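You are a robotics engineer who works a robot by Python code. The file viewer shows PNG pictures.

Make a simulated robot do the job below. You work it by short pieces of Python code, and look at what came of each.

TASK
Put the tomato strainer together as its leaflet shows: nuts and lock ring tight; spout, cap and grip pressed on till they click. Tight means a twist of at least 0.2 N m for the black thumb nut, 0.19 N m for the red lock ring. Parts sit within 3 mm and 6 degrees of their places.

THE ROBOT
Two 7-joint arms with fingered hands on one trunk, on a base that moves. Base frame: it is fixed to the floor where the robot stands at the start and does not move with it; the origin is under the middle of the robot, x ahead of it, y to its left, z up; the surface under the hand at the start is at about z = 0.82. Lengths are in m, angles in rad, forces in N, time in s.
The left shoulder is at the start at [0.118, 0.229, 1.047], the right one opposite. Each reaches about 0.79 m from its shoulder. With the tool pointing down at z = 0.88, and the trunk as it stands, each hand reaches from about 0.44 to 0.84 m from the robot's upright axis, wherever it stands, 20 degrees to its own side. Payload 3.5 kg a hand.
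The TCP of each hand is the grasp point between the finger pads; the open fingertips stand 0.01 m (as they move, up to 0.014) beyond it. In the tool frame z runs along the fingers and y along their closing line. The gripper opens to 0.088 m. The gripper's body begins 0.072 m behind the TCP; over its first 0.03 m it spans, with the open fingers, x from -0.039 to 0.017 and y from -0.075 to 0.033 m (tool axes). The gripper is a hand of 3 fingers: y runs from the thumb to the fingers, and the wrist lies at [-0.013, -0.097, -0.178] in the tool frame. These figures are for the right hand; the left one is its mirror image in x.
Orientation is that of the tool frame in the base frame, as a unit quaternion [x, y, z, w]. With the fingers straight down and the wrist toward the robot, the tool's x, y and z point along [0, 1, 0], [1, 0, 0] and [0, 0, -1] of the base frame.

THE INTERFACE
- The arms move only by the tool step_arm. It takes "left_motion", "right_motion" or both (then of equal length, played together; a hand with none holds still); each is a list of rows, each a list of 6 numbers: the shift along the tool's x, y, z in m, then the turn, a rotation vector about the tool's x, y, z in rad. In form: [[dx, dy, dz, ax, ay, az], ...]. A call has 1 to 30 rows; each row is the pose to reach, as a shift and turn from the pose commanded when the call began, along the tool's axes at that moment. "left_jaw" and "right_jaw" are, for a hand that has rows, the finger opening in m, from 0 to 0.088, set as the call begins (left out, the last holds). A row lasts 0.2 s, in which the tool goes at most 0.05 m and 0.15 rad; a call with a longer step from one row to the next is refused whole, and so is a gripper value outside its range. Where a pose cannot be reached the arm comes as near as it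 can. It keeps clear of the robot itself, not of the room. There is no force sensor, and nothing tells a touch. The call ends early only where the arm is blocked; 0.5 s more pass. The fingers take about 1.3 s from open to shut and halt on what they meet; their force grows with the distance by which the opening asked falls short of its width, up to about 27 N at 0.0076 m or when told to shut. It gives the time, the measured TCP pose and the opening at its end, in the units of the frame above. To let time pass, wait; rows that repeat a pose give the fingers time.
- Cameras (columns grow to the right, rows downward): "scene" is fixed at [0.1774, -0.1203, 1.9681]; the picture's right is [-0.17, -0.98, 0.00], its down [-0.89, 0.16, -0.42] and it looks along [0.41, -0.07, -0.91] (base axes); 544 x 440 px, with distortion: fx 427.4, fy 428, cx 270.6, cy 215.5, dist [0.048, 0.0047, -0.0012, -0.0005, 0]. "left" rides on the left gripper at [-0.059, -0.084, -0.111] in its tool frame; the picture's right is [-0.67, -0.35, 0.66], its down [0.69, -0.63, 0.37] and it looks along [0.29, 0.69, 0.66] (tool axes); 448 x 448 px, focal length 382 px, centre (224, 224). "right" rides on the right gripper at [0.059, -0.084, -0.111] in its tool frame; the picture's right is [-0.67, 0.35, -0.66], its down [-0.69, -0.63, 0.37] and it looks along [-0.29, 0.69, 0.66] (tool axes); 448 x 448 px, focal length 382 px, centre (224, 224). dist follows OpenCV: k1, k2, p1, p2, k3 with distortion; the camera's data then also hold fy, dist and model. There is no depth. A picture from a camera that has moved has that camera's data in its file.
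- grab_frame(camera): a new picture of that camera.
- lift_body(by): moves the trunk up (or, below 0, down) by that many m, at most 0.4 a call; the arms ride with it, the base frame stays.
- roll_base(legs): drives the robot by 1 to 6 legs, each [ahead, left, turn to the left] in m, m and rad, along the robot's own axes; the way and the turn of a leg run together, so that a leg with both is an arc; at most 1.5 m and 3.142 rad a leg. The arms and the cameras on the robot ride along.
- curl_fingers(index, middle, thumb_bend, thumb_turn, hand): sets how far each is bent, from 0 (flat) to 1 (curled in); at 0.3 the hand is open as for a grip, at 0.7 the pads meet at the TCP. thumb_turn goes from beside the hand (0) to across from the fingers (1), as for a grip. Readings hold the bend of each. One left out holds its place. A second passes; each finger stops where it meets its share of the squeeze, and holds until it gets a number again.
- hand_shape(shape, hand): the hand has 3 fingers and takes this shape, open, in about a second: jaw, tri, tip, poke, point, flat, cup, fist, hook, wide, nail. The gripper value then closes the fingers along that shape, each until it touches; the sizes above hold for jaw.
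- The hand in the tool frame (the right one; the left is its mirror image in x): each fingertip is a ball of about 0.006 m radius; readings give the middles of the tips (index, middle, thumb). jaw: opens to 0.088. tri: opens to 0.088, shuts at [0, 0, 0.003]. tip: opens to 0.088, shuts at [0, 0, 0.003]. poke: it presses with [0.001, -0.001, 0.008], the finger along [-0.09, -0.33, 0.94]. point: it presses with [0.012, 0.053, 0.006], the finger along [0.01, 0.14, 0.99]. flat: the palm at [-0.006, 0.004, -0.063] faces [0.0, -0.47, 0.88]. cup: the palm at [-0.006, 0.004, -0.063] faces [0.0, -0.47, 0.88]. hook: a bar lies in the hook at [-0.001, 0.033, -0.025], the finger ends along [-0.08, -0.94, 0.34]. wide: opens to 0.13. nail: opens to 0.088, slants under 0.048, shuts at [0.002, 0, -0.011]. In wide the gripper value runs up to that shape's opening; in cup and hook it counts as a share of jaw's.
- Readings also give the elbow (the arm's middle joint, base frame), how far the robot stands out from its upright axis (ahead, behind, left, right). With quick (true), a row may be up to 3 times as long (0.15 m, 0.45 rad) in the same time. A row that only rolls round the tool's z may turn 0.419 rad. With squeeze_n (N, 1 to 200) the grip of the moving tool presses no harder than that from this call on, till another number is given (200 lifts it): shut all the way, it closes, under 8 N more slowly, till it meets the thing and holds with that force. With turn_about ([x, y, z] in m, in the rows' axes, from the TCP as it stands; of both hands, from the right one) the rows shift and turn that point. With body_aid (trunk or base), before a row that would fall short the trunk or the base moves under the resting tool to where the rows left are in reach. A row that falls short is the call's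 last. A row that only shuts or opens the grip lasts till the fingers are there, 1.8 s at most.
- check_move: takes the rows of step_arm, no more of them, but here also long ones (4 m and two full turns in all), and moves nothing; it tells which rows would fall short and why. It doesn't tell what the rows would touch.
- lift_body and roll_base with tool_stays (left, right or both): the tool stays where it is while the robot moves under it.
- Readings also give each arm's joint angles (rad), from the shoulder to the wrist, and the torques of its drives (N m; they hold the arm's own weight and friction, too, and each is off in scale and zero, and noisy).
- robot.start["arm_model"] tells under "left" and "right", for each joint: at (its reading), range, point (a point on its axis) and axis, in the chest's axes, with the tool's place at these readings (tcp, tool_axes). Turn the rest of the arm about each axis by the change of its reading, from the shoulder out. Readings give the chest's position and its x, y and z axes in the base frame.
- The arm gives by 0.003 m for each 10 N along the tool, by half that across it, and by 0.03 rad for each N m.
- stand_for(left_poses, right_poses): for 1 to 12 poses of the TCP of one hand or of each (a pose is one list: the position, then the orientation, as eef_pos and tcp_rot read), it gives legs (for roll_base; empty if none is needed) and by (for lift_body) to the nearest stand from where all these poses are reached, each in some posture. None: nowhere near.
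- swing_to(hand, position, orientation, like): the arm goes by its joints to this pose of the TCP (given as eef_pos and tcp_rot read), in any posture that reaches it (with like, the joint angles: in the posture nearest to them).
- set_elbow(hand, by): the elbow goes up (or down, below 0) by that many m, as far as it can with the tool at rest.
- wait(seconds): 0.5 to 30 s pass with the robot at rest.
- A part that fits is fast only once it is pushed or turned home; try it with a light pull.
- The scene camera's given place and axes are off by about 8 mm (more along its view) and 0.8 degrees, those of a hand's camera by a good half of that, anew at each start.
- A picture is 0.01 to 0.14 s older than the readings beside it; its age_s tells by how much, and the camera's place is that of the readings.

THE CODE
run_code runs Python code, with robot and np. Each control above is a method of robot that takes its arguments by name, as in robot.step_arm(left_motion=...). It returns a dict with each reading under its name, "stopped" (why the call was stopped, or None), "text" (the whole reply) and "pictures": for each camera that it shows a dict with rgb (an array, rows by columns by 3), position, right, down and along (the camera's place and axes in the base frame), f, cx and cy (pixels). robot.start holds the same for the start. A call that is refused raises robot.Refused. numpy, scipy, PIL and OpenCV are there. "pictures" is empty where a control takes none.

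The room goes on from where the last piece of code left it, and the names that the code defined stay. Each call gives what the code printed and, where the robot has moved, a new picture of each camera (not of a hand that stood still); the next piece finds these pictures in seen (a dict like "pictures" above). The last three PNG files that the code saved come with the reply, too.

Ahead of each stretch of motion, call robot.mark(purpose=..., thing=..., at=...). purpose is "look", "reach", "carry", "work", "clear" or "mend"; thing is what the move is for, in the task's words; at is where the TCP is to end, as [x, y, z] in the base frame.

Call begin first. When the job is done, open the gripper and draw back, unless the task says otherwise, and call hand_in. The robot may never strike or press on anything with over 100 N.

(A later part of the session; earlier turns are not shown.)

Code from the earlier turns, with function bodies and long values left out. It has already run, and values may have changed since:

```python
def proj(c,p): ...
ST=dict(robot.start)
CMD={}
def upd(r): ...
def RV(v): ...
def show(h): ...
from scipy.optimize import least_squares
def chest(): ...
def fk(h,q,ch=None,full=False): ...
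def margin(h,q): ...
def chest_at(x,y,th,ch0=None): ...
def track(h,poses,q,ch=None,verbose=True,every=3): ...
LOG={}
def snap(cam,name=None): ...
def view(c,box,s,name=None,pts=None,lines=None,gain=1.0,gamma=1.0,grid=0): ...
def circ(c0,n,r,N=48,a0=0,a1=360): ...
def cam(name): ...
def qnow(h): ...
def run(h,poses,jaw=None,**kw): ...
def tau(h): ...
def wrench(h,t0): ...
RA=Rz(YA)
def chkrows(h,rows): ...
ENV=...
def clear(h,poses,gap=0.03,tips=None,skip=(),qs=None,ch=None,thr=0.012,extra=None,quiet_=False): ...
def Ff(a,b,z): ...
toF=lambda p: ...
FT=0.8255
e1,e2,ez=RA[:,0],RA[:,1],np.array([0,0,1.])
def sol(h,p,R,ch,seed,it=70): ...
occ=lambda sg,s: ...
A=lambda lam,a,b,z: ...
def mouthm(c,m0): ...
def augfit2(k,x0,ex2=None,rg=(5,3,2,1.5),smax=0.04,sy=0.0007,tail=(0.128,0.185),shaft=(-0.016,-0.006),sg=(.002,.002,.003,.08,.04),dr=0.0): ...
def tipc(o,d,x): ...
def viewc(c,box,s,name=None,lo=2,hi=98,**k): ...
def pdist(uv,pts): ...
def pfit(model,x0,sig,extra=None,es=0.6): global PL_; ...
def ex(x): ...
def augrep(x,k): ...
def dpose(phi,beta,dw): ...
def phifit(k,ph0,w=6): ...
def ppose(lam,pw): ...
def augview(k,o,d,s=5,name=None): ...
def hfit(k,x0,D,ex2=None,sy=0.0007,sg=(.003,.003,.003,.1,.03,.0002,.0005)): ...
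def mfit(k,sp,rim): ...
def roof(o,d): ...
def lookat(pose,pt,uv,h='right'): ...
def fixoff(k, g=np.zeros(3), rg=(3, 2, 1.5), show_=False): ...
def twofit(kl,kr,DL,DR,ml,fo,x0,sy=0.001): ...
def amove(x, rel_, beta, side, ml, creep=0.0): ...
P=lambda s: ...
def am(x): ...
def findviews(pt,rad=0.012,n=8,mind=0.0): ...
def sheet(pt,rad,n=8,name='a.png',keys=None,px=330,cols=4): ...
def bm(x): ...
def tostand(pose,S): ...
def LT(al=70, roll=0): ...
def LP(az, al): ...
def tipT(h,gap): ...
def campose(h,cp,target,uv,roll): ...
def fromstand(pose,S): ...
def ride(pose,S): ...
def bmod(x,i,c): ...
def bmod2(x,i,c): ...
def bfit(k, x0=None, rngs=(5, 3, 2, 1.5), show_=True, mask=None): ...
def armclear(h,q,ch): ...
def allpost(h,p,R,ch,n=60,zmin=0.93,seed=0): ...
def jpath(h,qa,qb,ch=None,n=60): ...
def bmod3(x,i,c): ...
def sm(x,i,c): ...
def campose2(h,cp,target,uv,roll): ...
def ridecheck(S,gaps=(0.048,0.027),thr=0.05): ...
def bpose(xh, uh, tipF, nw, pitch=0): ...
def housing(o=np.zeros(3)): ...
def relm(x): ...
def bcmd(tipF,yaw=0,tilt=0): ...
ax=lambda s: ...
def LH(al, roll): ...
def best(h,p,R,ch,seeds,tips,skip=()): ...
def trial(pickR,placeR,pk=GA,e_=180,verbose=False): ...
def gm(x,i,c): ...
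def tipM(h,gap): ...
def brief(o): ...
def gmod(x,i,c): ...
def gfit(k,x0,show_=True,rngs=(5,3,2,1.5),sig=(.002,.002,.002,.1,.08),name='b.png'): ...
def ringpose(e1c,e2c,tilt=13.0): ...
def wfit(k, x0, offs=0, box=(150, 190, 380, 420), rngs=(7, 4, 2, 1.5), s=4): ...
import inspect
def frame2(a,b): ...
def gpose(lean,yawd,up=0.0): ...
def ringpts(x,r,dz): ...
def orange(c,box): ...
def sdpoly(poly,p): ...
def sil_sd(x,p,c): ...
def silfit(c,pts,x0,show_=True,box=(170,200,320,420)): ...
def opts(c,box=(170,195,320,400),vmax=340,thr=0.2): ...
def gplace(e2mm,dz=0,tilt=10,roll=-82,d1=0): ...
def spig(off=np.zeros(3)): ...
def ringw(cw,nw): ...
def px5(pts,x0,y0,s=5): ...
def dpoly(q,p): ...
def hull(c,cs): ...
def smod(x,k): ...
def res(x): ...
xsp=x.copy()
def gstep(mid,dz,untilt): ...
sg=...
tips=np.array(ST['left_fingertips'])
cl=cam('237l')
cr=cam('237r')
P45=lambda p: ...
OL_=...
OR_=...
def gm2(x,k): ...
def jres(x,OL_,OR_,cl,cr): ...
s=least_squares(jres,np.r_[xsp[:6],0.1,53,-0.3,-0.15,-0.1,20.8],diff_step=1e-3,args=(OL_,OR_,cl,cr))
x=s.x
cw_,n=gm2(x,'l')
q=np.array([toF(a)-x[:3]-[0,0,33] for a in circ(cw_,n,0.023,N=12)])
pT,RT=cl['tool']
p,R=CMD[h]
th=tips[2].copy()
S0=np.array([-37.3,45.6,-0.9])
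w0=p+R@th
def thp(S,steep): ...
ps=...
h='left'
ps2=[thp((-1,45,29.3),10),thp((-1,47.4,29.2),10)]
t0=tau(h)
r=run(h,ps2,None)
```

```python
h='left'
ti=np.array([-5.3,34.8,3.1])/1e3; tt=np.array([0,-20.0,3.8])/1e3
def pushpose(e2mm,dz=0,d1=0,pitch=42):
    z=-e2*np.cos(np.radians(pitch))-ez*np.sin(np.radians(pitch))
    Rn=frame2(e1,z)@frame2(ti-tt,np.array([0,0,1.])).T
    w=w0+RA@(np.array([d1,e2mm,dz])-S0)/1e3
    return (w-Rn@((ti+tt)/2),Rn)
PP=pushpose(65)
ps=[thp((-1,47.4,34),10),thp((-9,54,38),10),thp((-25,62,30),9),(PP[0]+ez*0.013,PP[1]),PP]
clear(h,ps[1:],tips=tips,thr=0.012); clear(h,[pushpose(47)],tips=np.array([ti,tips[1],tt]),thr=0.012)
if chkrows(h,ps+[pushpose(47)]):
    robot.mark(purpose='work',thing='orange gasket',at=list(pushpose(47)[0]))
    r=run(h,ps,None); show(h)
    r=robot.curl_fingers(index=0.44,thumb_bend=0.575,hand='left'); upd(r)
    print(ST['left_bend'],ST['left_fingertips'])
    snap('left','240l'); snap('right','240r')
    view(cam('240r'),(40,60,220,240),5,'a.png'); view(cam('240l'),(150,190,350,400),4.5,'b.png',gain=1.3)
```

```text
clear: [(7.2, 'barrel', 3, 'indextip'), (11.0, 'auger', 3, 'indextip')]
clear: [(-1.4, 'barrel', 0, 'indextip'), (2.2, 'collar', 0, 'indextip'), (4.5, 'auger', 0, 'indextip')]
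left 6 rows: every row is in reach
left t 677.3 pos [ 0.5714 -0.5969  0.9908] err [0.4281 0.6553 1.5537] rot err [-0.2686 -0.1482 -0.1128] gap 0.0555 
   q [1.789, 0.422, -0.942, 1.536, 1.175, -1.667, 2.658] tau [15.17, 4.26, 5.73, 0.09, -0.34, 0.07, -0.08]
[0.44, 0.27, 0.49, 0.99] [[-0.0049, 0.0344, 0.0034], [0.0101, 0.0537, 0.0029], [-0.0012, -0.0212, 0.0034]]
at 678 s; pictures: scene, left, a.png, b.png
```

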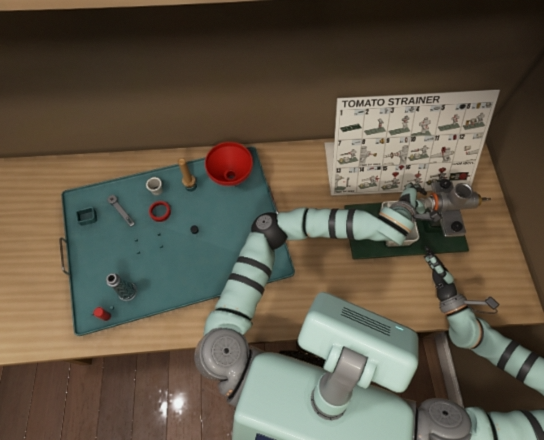

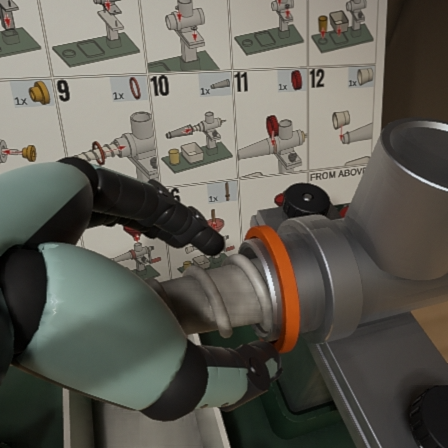

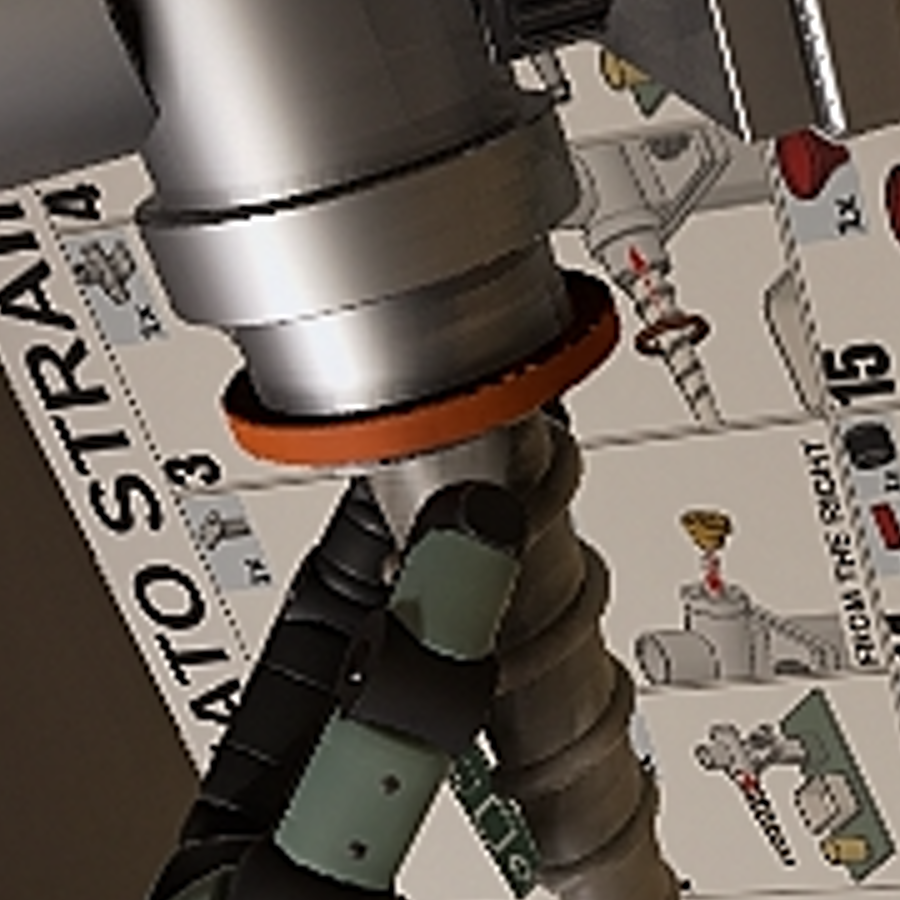

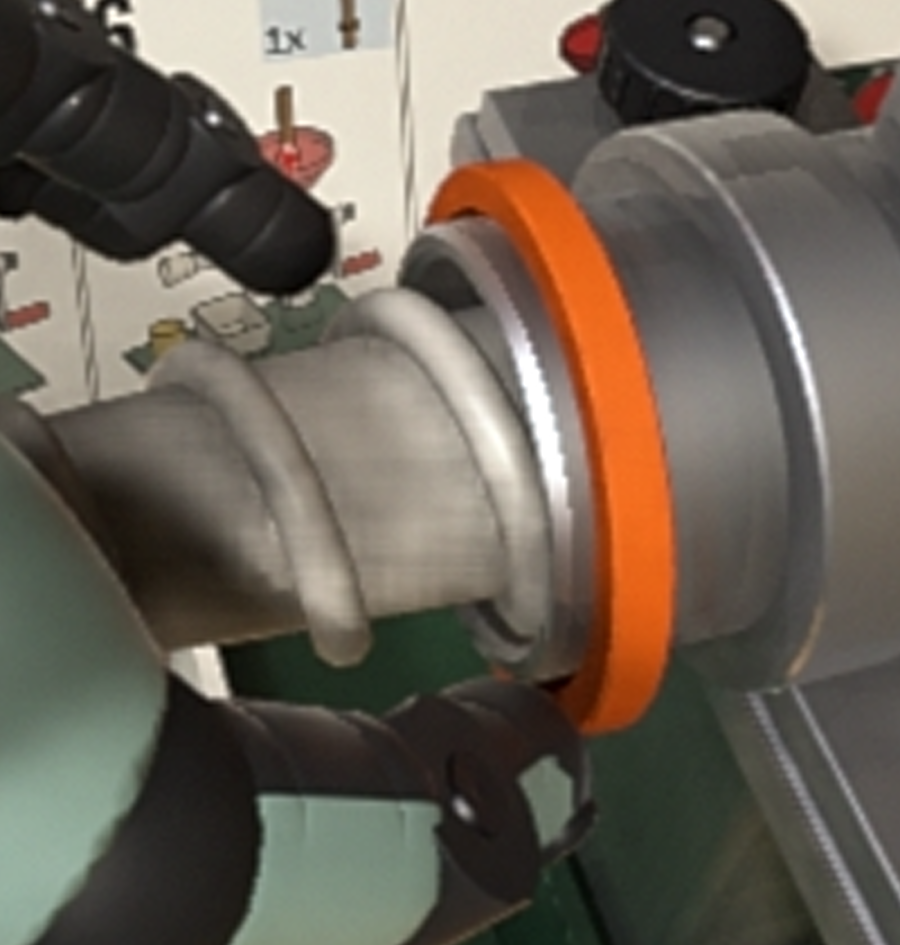

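```python
cl=cam('240l'); cr=cam('240r'); tips=np.array(ST['left_fingertips'])
OL_=dict(sp=P45([(455,222),(610,200),(570,673),(700,643)]),mo=P45([(520,300),(552,400),(572,500),(568,600)]),cf=P45([(730,185),(790,300),(826,450),(830,560),(812,660)]),ju=P45([(720,250),(765,360),(788,490),(778,590)]),
  rg=P45([(435,200),(490,160),(550,180),(610,270),(655,400),(675,540),(668,670),(620,733)]),ri=P45([(520,260),(568,370),(594,490),(597,600),(580,680)]))
OR_=dict(sp=px5([(228,332),(240,360),(553,242),(560,270)],40,60),cf=px5([(190,322),(250,323),(350,300),(450,272),(530,238)],40,60),cs=px5([(137,212),(166,303),(553,110),(579,192)],40,60),rg=px5([(235,375),(223,405),(235,445),(290,465),(380,460),(470,437),(570,385),(615,335),(615,300),(590,272)],40,60))
s=least_squares(jres,np.r_[xsp[:6],0.1,52,-0.3,-0.01,-0.01,20.8],diff_step=1e-3,args=(OL_,OR_,cl,cr)); x=s.x; print(x.round(2),np.std(s.fun).round(2))
pT,RT=cl['tool']; TS=np.array([ (toF(pT+RT@t)-x[:3]-[0,0,33]) for t in tips]); print(TS.round(1)); xj=x.copy()
```

```text
[-0.78 -0.07 -1.05  0.76  1.2  -1.09 -0.27 51.79 -0.41 -0.04  0.02 20.61] 0.64
[[ 26.9  67.2   0.5]
 [ 44.8  78.5 -11.8]
 [-28.8  66.7   2.1]]
at 678 s; pictures: none, as the robot has not moved
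```

```python
h='left'
p,R=CMD[h]
ps=[(p+RA@np.array([0.55,e-67,-1.6])/1e3,R) for e in (61,57,53.5,50,47.3)]
t0=tau(h)
r=run(h,ps,None); show(h); print(r['stopped'],ST['left_fingertips'],wrench(h,t0))
snap('left','241l'); snap('right','241r')
view(cam('241r'),(40,60,220,240),5,'a.png'); view(cam('241l'),(150,190,350,400),4.5,'b.png',gain=1.3)
```

```text
left t 679.5 pos [ 0.5698 -0.6156  0.9885] err [0.4261 1.5981 0.8537] rot err [-0.1649 -0.1113 -0.2227] gap 0.0412 
   q [1.813, 0.363, -0.949, 1.44, 1.147, -1.628, 2.623] tau [15.47, 3.45, 5.73, 0.44, -0.52, 0.15, 0.03]
None [[-0.0049, 0.0344, 0.0034], [0.0101, 0.0537, 0.0029], [-0.0003, -0.0208, 0.0031]] [-0.0684  2.1999 -0.0735 -0.0731  0.0066 -0.1566]
at 679 s; pictures: scene, left, a.png, b.png
```

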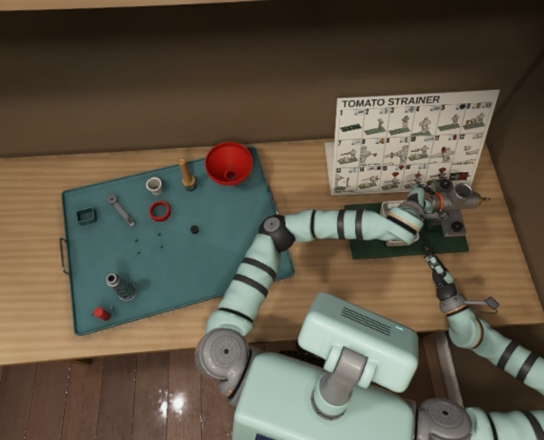

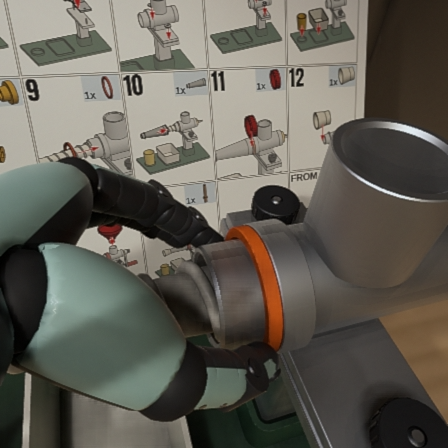

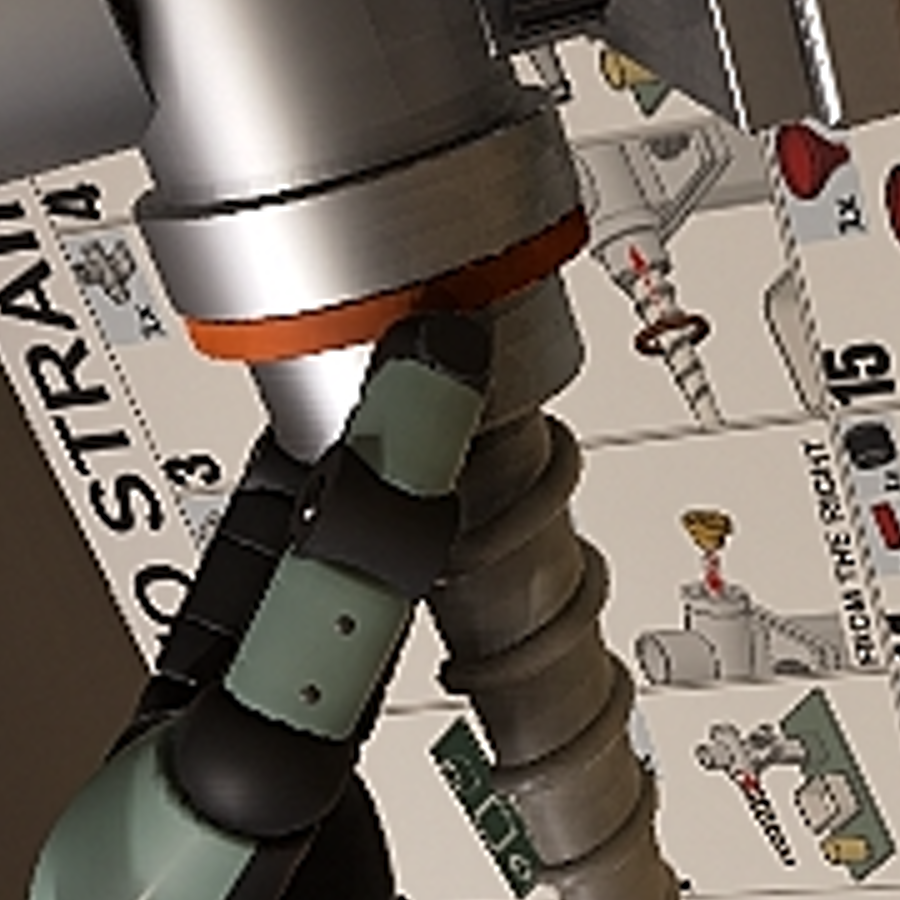

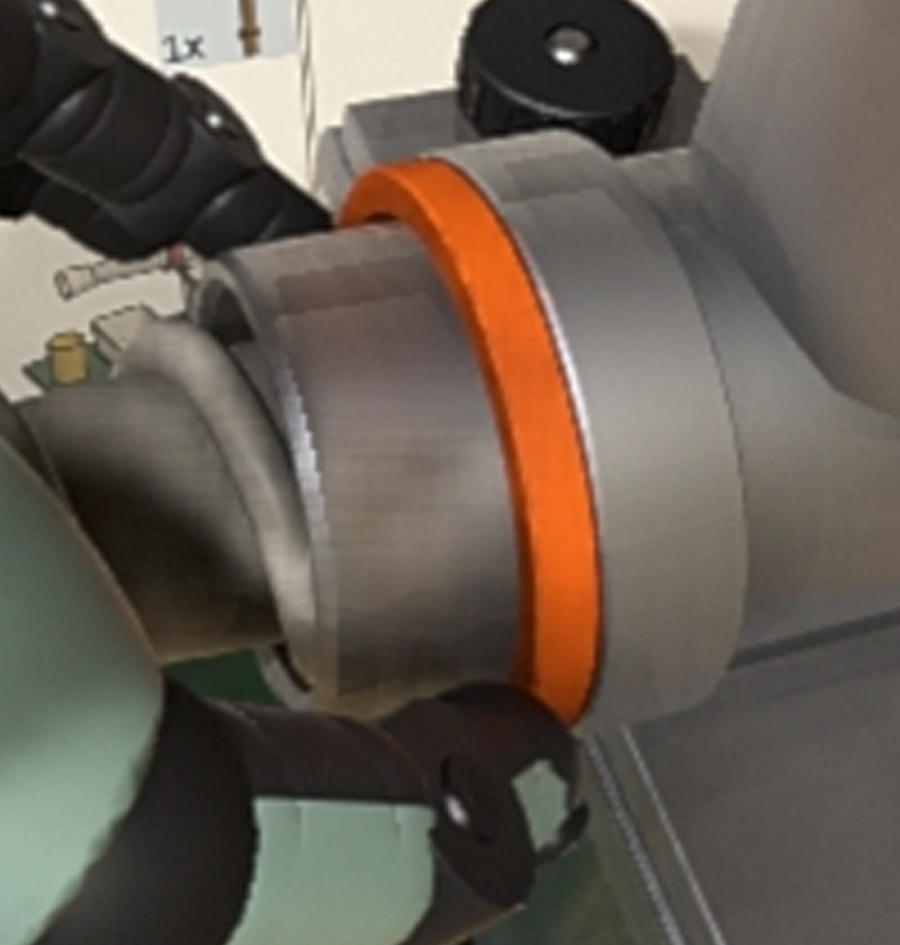

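```python
c=cam('238l'); view(c,(150,140,400,270),4,'a.png')
c=cam('234l'); view(c,(230,90,448,210),4.5,'c.png')
sheet(np.array([0.541,0.2125,0.89]),0.085,n=8,name='b.png')
```

```text
at 679 s; pictures: a.png, c.png, b.png
```

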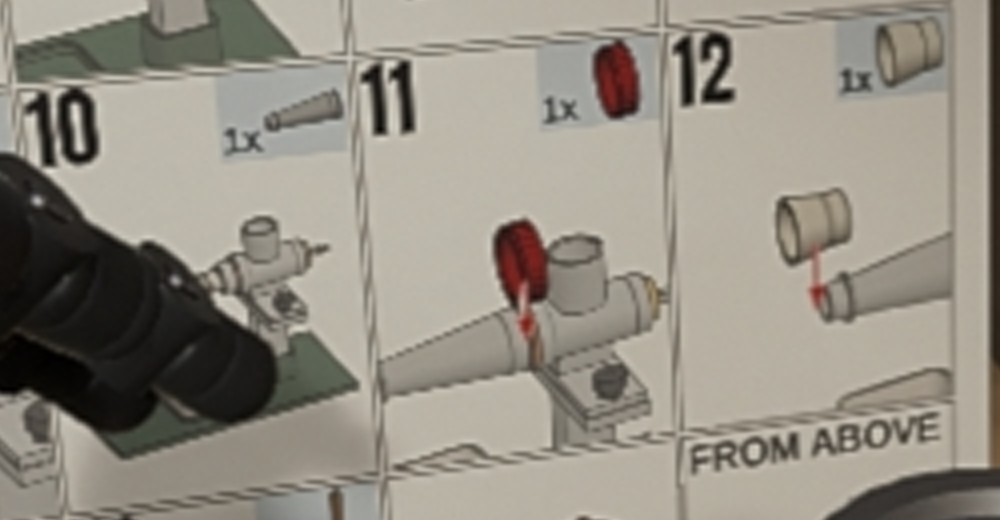

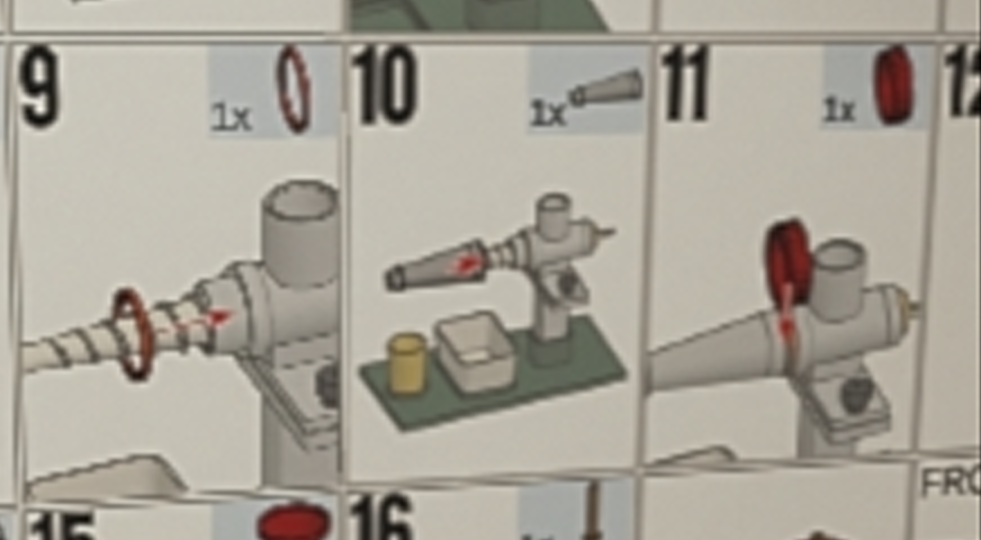

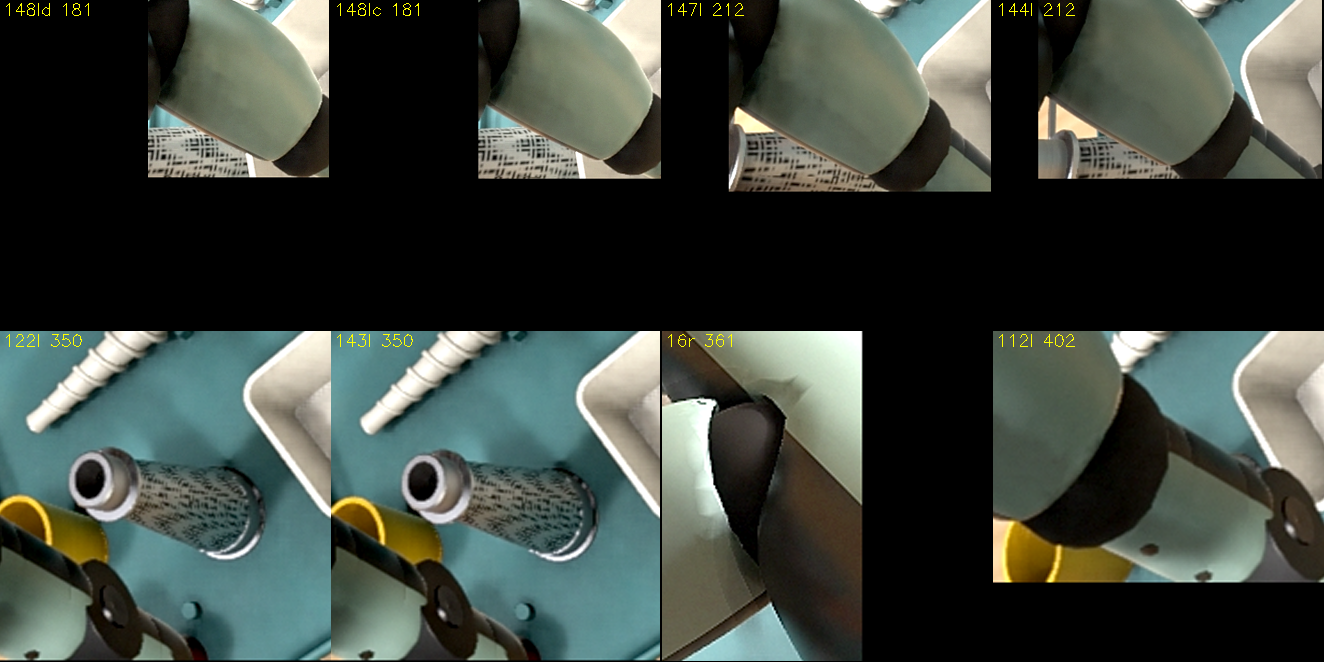

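```python
pt=np.array([0.541,0.2125,0.89])
out=[]
for k in LOG:
    c=cam(k)
    if 'dist' in c and c.get('dist') is not None and len(np.atleast_1d(c['dist']))>1: continue
    q=proj(c,np.array([pt-ez*0.065,pt+ez*0.065])); d=(pt-c['position']); 
    if d@c['along']>0 and (q>5).all() and (q<443).all():
        out.append((round(np.linalg.norm(d),3),k,q.round(0).tolist(),round(np.degrees(np.arcsin(-d[2]/np.linalg.norm(d))))))
for o in sorted(out)[:25]: print(o)
sheet(pt,0.085,n=12,name='b.png',keys=[o[1] for o in sorted(out)[:25:2]][:12])
```

```text
(np.float64(0.377), '143l', [[335.0, 364.0], [260.0, 346.0]], 59)
(np.float64(0.378), '122l', [[337.0, 364.0], [262.0, 346.0]], 59)
(np.float64(0.438), '15r', [[324.0, 305.0], [438.0, 274.0]], 26)
(np.float64(0.442), '0l', [[254.0, 343.0], [176.0, 324.0]], 47)
(np.float64(0.445), '94l', [[245.0, 406.0], [160.0, 401.0]], 47)
(np.float64(0.445), '95l', [[245.0, 406.0], [160.0, 400.0]], 47)
(np.float64(0.446), '112l', [[245.0, 408.0], [160.0, 403.0]], 47)
at 679 s; pictures: b.png
```

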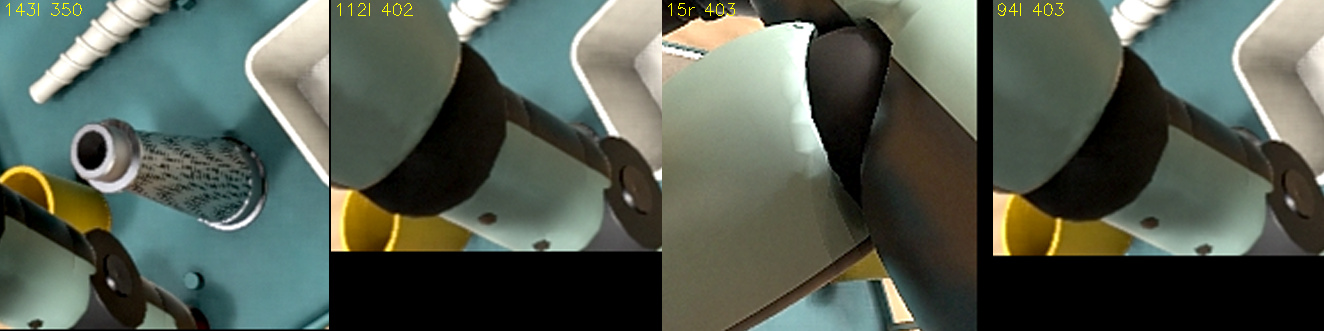

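```python
def smodel(o,n=ez,prof=((0,25.3),(3,25.3),(3,22),(14,22),(126,13),(126,15.5),(129,15.5),(129,11.5),(142,11.5),(142,8))):
    return [circ(o+n*z/1e3,n,r/1e3) for z,r in prof]
o=np.array([0.541,0.2125,FT])
c=cam('143l'); view(c,(230,310,380,400),7,'a.png',lines=[proj(c,l) for l in smodel(o)],grid=10)
snap('scene','241s'); c=cam('241s'); view(c,(85,255,155,325),12,'b.png',lines=[proj(c,l) for l in smodel(o)[::3]])
c=cam('143l'); view(c,(230,310,380,400),7,'c.png')
```

```text
at 679 s; pictures: a.png, b.png, c.png
```

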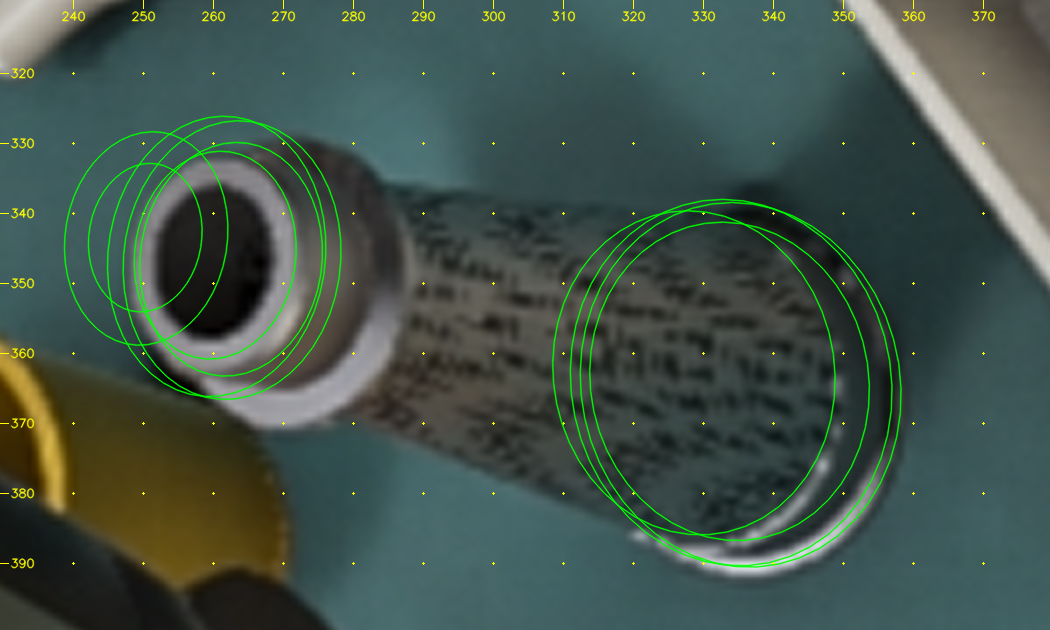

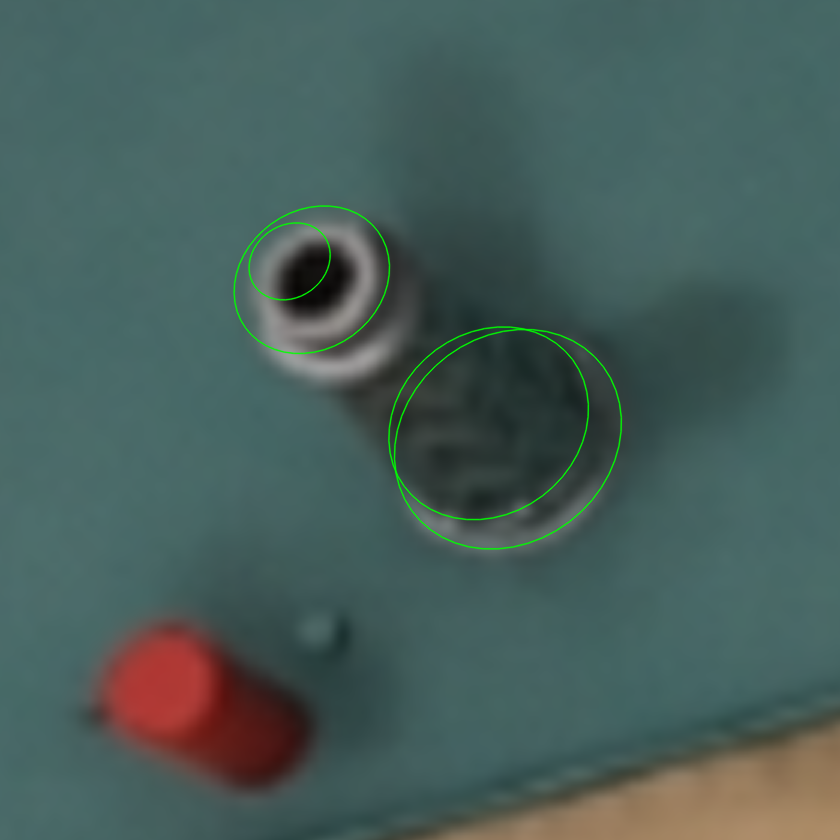

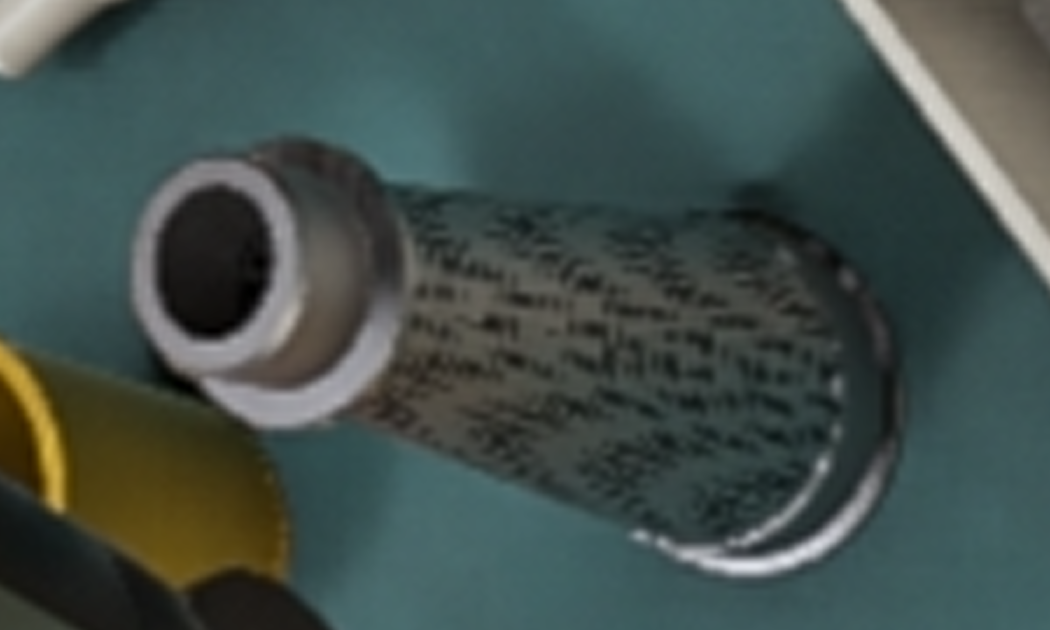

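```python
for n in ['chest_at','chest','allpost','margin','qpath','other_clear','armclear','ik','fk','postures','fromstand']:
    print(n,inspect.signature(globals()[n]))
print(LP(-150,-62).round(2)); print((RA.T@LH(-62,-90)).round(2))
print(ENV.keys() if isinstance(ENV,dict) else [e[0] for e in ENV])
print(ST['trunk travel left (down, up)'],ST['chest position'],ST['robot x, y, heading'],ST['stands out'],ST['right_elbow'],ST['left_elbow'])
import dis
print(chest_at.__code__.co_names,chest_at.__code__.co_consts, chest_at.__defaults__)
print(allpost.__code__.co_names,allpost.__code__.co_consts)
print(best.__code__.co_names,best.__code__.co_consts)
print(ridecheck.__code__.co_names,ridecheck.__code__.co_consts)
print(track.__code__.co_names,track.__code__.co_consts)
```

```text
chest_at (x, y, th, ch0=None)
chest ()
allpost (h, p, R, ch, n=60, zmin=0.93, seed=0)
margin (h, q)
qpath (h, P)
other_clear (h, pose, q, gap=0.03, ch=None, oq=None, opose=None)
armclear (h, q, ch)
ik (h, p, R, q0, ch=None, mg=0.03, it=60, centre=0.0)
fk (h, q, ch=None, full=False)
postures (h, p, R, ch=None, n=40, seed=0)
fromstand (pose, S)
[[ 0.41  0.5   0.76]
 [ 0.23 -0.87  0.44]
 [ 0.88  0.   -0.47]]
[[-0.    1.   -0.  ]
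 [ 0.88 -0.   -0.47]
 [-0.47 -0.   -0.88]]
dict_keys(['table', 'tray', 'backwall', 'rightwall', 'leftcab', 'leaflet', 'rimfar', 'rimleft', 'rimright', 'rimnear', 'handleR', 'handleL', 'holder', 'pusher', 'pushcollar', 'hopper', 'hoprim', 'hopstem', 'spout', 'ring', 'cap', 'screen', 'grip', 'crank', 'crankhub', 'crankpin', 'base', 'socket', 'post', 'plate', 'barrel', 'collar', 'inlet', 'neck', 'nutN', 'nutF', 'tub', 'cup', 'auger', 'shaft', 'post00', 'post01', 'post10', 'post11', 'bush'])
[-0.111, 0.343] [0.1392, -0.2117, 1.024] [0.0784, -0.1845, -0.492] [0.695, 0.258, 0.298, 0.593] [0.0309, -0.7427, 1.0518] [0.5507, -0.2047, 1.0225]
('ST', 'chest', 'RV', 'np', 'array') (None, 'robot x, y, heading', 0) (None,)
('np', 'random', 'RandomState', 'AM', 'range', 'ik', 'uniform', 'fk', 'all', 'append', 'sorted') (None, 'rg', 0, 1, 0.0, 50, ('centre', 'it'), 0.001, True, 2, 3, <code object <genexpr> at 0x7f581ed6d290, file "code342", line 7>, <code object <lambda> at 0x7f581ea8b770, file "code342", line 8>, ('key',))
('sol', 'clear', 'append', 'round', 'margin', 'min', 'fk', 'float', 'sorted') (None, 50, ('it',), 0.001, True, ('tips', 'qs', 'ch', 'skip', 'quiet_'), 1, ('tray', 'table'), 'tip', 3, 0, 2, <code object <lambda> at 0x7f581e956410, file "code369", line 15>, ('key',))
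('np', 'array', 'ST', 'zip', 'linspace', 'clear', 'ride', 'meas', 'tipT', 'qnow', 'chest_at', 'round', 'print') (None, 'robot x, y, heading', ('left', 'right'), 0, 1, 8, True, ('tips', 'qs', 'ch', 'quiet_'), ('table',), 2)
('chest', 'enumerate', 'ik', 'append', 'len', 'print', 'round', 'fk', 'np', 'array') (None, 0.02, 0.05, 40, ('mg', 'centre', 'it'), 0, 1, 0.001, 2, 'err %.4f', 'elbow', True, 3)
at 679 s; pictures: none, as the robot has not moved
```

```python
import time
t_=time.time()
SC=np.array([0.5412,0.2122,FT])
tj=tipM('left',0.037); print(tj)
chQ=chest()
print('positive lean place')
for al in (65,85):
  for roll in (-180,-135,-90,-45,0,45,90,135):
    R=LH(al,roll); o=allpost('left',Ff(0,99,33),R,chQ,n=8)
    if o: print(al,roll,(RA.T@R[:,2]).round(2),[(np.round(x[0],2),np.round(x[1],2)) if len(x)==2 else [np.round(y,2) for y in x] for x in o[:1]])
print(time.time()-t_)
```

```text
[[ 0.      0.0245  0.003 ]
 [ 0.009   0.052   0.001 ]
 [ 0.     -0.0245  0.002 ]]
positive lean place
65 0 [ 0.91 -0.42  0.  ] [(array([ 1.98,  0.32, -1.21,  1.47,  1.36, -1.94, -1.04]), array([ 0.53, -0.23,  1.06]))]
65 45 [ 0.64 -0.42 -0.64] [(array([ 2.1 ,  0.34, -1.1 ,  0.98,  2.14, -1.8 , -1.37]), array([ 0.53, -0.23,  1.1 ]))]
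85 -45 [ 0.7  -0.09  0.7 ] [(array([ 2.18, -0.04, -1.91,  1.12,  2.83,  2.22,  1.24]), array([ 0.45, -0.3 ,  1.07]))]
85 0 [ 1.   -0.09  0.  ] [(array([ 2.43,  0.13, -1.79,  1.13, -2.32,  1.7 ,  1.31]), array([ 0.45, -0.27,  1.16]))]
3.669889211654663
at 679 s; pictures: none, as the robot has not moved
```

```python
t_=time.time()
tjaw=np.array([[-0.005,0.036,0.003],[0.009,0.036,0.003],[0,-0.036,0.002]])
seedsL=[np.array(s) for s in ([1.98,0.32,-1.21,1.47,1.36,-1.94,-1.04],[1.8,0.4,-1,1.5,1.15,-1.6,2.6],[2.6,1.1,-1.35,2.1,2.4,-1.9,2.2],[2.2,1.3,-1.3,2.3,1.5,-1.9,0],[1.5,1.3,-1.0,2.3,0.5,-1.5,-0.5],[1.2,1.6,-1.3,2.3,-1,1.5,1.0])]
for al in (65,-62):
  for az in range(-180,180,30):
    R=LP(az,al); p=SC+ez*0.06
    o=best('left',p,R,chQ,seedsL,tjaw,skip=('screen',))
    if o: print(al,az,brief(o))
print(time.time()-t_)
```

```text
65 -150 mg 0.09 [ 0.65  1.97 -1.62  1.07 -1.72 -2.77 -0.17] elb [0.45 0.22 1.1 ] 30.4 grip thumbtip
65 -120 mg 0.46 [ 0.57  2.11 -1.85  1.32 -1.62 -2.32 -0.53] elb [0.43 0.22 1.14] 26.7 grip thumbtip
65 -90 mg 0.33 [ 0.34  2.23 -1.89  1.7   0.41  2.07  0.98] elb [0.42 0.2  1.17] 19.7 grip thumb
65 -60 mg 0.22 [ 0.21  2.34 -1.9   2.11  0.92  1.92  0.94] elb [0.42 0.18 1.2 ] 15.4 grip palm
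65 -30 mg 0.03 [ 0.6   2.54 -2.1   2.48 -0.73 -1.52 -1.38] elb [0.35 0.18 1.23] 14.2 grip middle
65 60 mg 0.13 [ 0.02  2.3  -0.43  2.38  2.25 -2.22 -1.15] elb [0.47 0.15 1.19] 30.3 grip indextip
65 90 mg 0.26 [-0.29  2.31 -0.17  1.96 -2.07  2.3   0.33] elb [0.49 0.14 1.17] 41.2 grip indextip
65 120 mg 0.24 [-0.58  2.33 -0.08  1.54 -1.75  2.45  0.19] elb [0.51 0.12 1.15] 40.4 post00 flange
65 150 mg 0.13 [-0.92  2.4  -0.16  1.15 -1.47  2.74 -0.13] elb [0.53 0.11 1.12] 34.7 crankpin wrist
-62 -180 mg 0.08 [ 0.44  2.49 -1.98  2.07  0.56  1.79 -1.5 ] elb [0.38 0.17 1.23] 18.3 grip thumb
-62 -60 mg 0.03 [ 0.49  2.34 -0.82  2.48  1.82 -2.12  2.22] elb [0.42 0.17 1.21] 41.1 tray cam
-62 -30 mg 0.39 [ 0.7   0.29  0.89  2.13 -0.62 -2.38  0.23] elb [ 0.45 -0.01  0.76] -70.0 table fore
-62 0 mg 0.20 [-0.28  2.37 -0.33  1.69 -1.92  2.25 -2.43] elb [0.49 0.12 1.18] 17.6 post01 cam
-62 30 mg 0.18 [-0.58  2.38 -0.35  1.33 -1.6   2.43 -2.6 ] elb [0.51 0.12 1.16] 19.3 crankpin cam
-62 60 mg 0.03 [-0.84  2.36 -0.47  1.1  -1.43  2.83 -2.91] elb [0.52 0.13 1.13] 24.0 grip indextip
-62 120 mg 0.34 [ 0.99  2.23 -1.99  1.36 -0.73  2.41 -1.71] elb [0.4  0.23 1.15] 20.6 grip index
-62 150 mg 0.14 [ 0.93  2.43 -2.1   1.68 -0.09  1.92 -1.34] elb [0.35 0.21 1.19] 22.6 grip thumb
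5.343181610107422
at 679 s; pictures: none, as the robot has not moved
```

```python
t_=time.time()
q0=qnow('left')
seeds2=[q0,np.array([0.49,2.34,-0.82,2.48,1.82,-2.12,2.22]),np.array([1.8,1.4,-1.2,2.2,1.8,-1.9,2.4])]
for S in [(0.0,-0.14,-0.49),(-0.04,-0.184,-0.492),(0.0,-0.24,-0.49),(0.078,-0.184,0.0),(0.03,-0.184,-0.2),(-0.03,-0.184,-0.2),(0.035,-0.28,-0.3)]:
    ch=chest_at(*S); print('S',S)
    for az in (-150,-120,-90,-60):
        o=best('left',SC+ez*0.06,LP(az,-62),ch,seeds2,tjaw,skip=('screen',))
        if o: print('   ',az,brief(o))
    for e in (99,235):
        o=best('left',Ff(0,e,33),LH(-62,-90),ch,seeds2[:1],tjaw,skip=('auger',))
        print('    place',e,brief(o) if o else None)
    q,err=sol('right',*CMD['right'],ch,qnow('right')); print('    right',q.round(2),round(err,4),round(margin('right',q),2))
print(time.time()-t_)
```

```text
S (0.0, -0.14, -0.49)
    -60 mg 0.30 [-0.11  2.27 -0.09  2.16  2.02 -2.23  2.18] elb [0.4  0.19 1.18] 41.1 tray cam
    place 99 mg 0.66 [ 1.97  0.26 -0.94  0.88  1.29 -1.58  2.01] elb [ 0.45 -0.19  1.06] 29.3 barrel indextip
    place 235 mg 0.76 [ 1.78  0.73 -0.93  1.57  1.48 -1.78  2.24] elb [ 0.52 -0.06  1.05] 84.9 cup middletip
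Traceback (most recent call last):
  File "code439", line 12, in <module>
    q,err=sol('right',*CMD['right'],ch,qnow('right')); print('    right',q.round(2),round(err,4),round(margin('right',q),2))
                                                                                                 ~~~~~^^^^^^^^^^^^^^^^^^^^^
TypeError: type numpy.ndarray doesn't define __round__ method
at 679 s; pictures: none, as the robot has not moved
```

```python
t_=time.time()
for S in [(0.0,-0.14,-0.49),(-0.04,-0.184,-0.492),(0.0,-0.24,-0.49),(0.078,-0.184,0.0),(0.03,-0.184,-0.2),(-0.03,-0.184,-0.2),(0.035,-0.28,-0.3),(-0.05,-0.25,-0.1)]:
    ch=chest_at(*S); print('S',S,'shoulder',fk('left',q0,ch,full=True)[2][1].round(2))
    for az in (-180,-150,-120,-90,-60,-30):
        o=best('left',SC+ez*0.06,LP(az,-62),ch,seeds2,tjaw,skip=('screen',))
        if o: print('   ',az,brief(o))
    for e in (99,):
        o=best('left',Ff(0,e,33),LH(-62,-90),ch,seeds2[:1],tjaw,skip=('auger',))
        print('    place',e,brief(o) if o else None)
    q,err=sol('right',*CMD['right'],ch,qnow('right')); print('    right',q.round(2),np.round(err,4),np.min(margin('right',q)).round(2))
print(time.time()-t_)
```

```text
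S (0.0, -0.14, -0.49) shoulder [0.22 0.01 1.03]
    -180 mg 0.06 [ 0.28  2.51 -1.58  2.11 -1.37 -1.56  2.73] elb [0.33 0.19 1.24] 18.3 grip thumb
    -60 mg 0.30 [-0.11  2.27 -0.09  2.16  2.02 -2.23  2.18] elb [0.4  0.19 1.18] 41.1 tray cam
    -30 mg 0.11 [-0.48  2.46  0.06  1.72  2.51 -2.18  2.18] elb [0.43 0.13 1.18] 41.1 tray cam
    place 99 mg 0.66 [ 1.97  0.26 -0.94  0.88  1.29 -1.58  2.01] elb [ 0.45 -0.19  1.06] 29.3 barrel indextip
    right [ 1.23  1.48 -1.2   2.08 -1.15 -0.54 -0.73] 0.0 0.43
S (-0.04, -0.184, -0.492) shoulder [ 0.18 -0.03  1.03]
    -180 mg 0.11 [ 0.3   2.4  -1.56  1.85 -1.4  -1.57  2.89] elb [0.3  0.17 1.21] 18.3 grip thumb
    -120 mg 0.05 [ 1.04  2.51 -1.61  2.44  0.17 -1.03  1.45] elb [0.21 0.21 1.2 ] 30.3 grip thumbtip
    -90 mg 0.16 [ 0.7   2.29 -1.04  2.36  1.11 -1.68  1.65] elb [0.29 0.2  1.19] 36.0 rimnear cam
    -60 mg 0.46 [ 0.05  2.1  -0.23  1.99  1.84 -2.24  1.97] elb [0.35 0.18 1.15] 41.1 tray cam
    -30 mg 0.12 [ 2.23  1.7  -2.44  1.6   2.41 -2.69  2.4 ] elb [0.4  0.16 1.12] 41.1 tray cam
    place 99 mg 0.82 [ 1.89  0.41 -0.91  1.02  1.32 -1.6   1.98] elb [ 0.44 -0.2   1.05] 29.3 barrel indextip
    right [ 1.31  1.3  -1.22  2.05 -0.83 -0.54 -1.09] 0.0 0.46
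S (0.0, -0.24, -0.49) shoulder [ 0.22 -0.09  1.03]
    -180 mg 0.09 [ 1.11  2.48 -2.12  1.69  0.41  1.4  -0.89] elb [0.25 0.17 1.18] 18.3 grip thumb
    -150 mg 0.04 [ 0.44  2.52 -1.77  2.13 -1.09 -1.32  2.65] elb [0.3  0.11 1.24] 26.4 grip thumbtip
    -90 mg 0.11 [ 0.79  2.45 -1.36  2.41  0.82 -1.44  1.65] elb [0.29 0.14 1.21] 36.0 rimnear cam
    -60 mg 0.36 [ 1.24  2.17 -1.47  2.15  1.6  -2.19  1.86] elb [0.33 0.17 1.14] 41.1 tray cam
    -30 mg 0.37 [-0.21  2.2  -0.2   1.67  2.22 -2.21  2.04] elb [0.4  0.11 1.16] 41.1 tray cam
    place 99 mg 0.74 [ 1.82  0.62 -0.94  1.47  1.45 -1.78  2.26] elb [ 0.51 -0.19  1.05] 29.3 barrel indextip
    right [ 1.3   1.31 -1.27  2.29 -0.56 -0.76 -1.31] 0.0001 0.22
S (0.078, -0.184, 0.0) shoulder [0.2  0.05 1.03]
    -180 mg 0.24 [ 2.03  2.33 -2.13  2.18 -0.28  0.54  0.12] elb [0.12 0.34 1.08] 18.3 grip thumb
    -90 mg 0.03 [ 2.35  1.42 -2.36  2.48  1.44 -2.26  2.  ] elb [0.37 0.27 1.16] 36.0 rimnear cam
    -60 mg 0.22 [ 2.35  1.15 -2.34  2.14  2.11 -2.39  2.35] elb [0.42 0.21 1.17] 41.1 tray cam
    -30 mg 0.07 [ 2.37  0.95 -2.49  1.74  2.56 -2.34  2.37] elb [0.45 0.16 1.18] 41.1 tray cam
    place 99 None
    right [ 1.62  2.54 -2.27  2.48 -1.62 -1.02 -0.22] 0.01 0.03
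S (0.03, -0.184, -0.2) shoulder [0.2  0.02 1.03]
    -180 mg 0.13 [ 0.41  2.43 -1.21  2.08 -1.68 -1.15  2.72] elb [0.25 0.25 1.22] 18.3 grip thumb
    -150 mg 0.08 [ 1.45  2.47 -1.81  2.44 -0.69 -0.39  1.34] elb [0.14 0.29 1.15] 26.4 grip thumbtip
    -90 mg 0.06 [ 0.73  1.78 -0.63  2.46  1.4  -2.4   1.71] elb [0.31 0.3  1.07] 36.0 rimnear cam
    -60 mg 0.23 [ 2.29  1.48 -2.34  2.13  2.06 -2.55  2.34] elb [0.4  0.22 1.15] 41.1 tray cam
    -30 mg 0.03 [ 2.34  1.24 -2.53  1.72  2.51 -2.44  2.4 ] elb [0.43 0.17 1.16] 41.1 tray cam
    place 99 mg 0.32 [ 2.15 -0.08 -0.97  0.61  1.34 -1.4   1.84] elb [ 0.4  -0.2   1.08] 29.3 barrel indextip
    right [ 0.91  2.02 -1.26  2.45 -1.02 -1.04 -0.55] 0.0001 0.07
S (-0.03, -0.184, -0.2) shoulder [0.14 0.02 1.03]
    -180 mg 0.22 [ 2.15  2.35 -2.22  1.91 -0.35  0.62  0.18] elb [0.12 0.32 1.07] 18.3 grip thumb
    -150 mg 0.24 [ 0.72  2.32 -1.14  2.27 -0.7  -0.59  1.75] elb [0.17 0.27 1.19] 26.4 grip thumbtip
    -120 mg 0.13 [ 0.47  2.16 -0.63  2.38  0.56 -1.24  1.27] elb [0.21 0.28 1.17] 30.3 grip thumbtip
    -90 mg 0.29 [ 0.75  1.58 -0.54  2.23  1.27 -2.37  1.45] elb [0.28 0.3  1.02] 36.0 rimnear cam
    -60 mg 0.37 [ 2.09  1.42 -2.1   1.88  1.96 -2.49  2.13] elb [0.36 0.21 1.12] 41.1 tray cam
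    -30 mg 0.17 [ 2.18  1.14 -2.39  1.41  2.48 -2.47  2.23] elb [0.4  0.14 1.14] 41.1 tray cam
    place 99 None
    right [ 1.03  1.84 -1.22  2.29 -0.94 -0.87 -0.7 ] 0.0001 0.22
S (0.035, -0.28, -0.3) shoulder [ 0.23 -0.09  1.03]
    -180 mg 0.10 [ 1.48  2.46 -2.07  1.68  0.09  1.2  -0.56] elb [0.19 0.19 1.14] 18.3 grip thumb
    -150 mg 0.06 [ 0.51  2.51 -1.59  2.12 -1.24 -1.13  2.58] elb [0.26 0.12 1.23] 26.4 grip thumbtip
    -120 mg 0.03 [ 0.87  2.54 -1.57  2.4  -0.23 -0.88  1.69] elb [0.22 0.14 1.22] 30.3 grip thumbtip
    -90 mg 0.11 [ 0.75  2.35 -1.15  2.41  0.84 -1.48  1.57] elb [0.27 0.15 1.2 ] 36.0 rimnear cam
    -60 mg 0.39 [ 0.4   2.08 -0.56  2.12  1.63 -2.15  1.85] elb [0.33 0.16 1.15] 41.1 tray cam
    -30 mg 0.15 [ 2.12  1.76 -2.25  1.74  2.27 -2.72  2.37] elb [0.39 0.15 1.11] 41.1 tray cam
    place 99 mg 0.73 [ 1.89  0.45 -0.98  1.48  1.46 -1.76  2.27] elb [ 0.51 -0.19  1.05] 29.3 barrel indextip
    right [ 0.26  0.77 -0.11  2.48  0.42 -0.51 -2.97] 0.0187 0.03
S (-0.05, -0.25, -0.1) shoulder [ 0.1  -0.03  1.03]
    -180 mg 0.44 [ 1.93  2.03 -2.12  1.61  0.01  0.83 -0.18] elb [0.13 0.27 1.1 ] 18.3 grip thumb
    -150 mg 0.44 [ 1.69  2.12 -1.86  2.01 -0.71 -0.16  1.28] elb [0.11 0.27 1.11] 26.4 grip thumbtip
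    -120 mg 0.37 [ 0.44  2.   -0.52  2.15  0.51 -1.02  0.97] elb [0.16 0.25 1.12] 30.3 grip thumbtip
    -90 mg 0.49 [ 0.78  1.47 -0.51  2.02  0.99 -2.06  1.07] elb [0.22 0.25 0.99] 36.0 rimnear cam
    -60 mg 0.47 [ 1.82  1.38 -1.75  1.68  1.68 -2.39  1.8 ] elb [0.31 0.19 1.08] 41.1 tray cam
    -30 mg 0.39 [ 1.99  1.07 -2.14  1.11  2.25 -2.47  1.99] elb [0.36 0.11 1.09] 41.1 tray cam
    place 99 None
    right [ 1.03  1.82 -1.22  2.43 -0.66 -1.03 -0.92] 0.0001 0.08
5.21905255317688
at 679 s; pictures: none, as the robot has not moved
```

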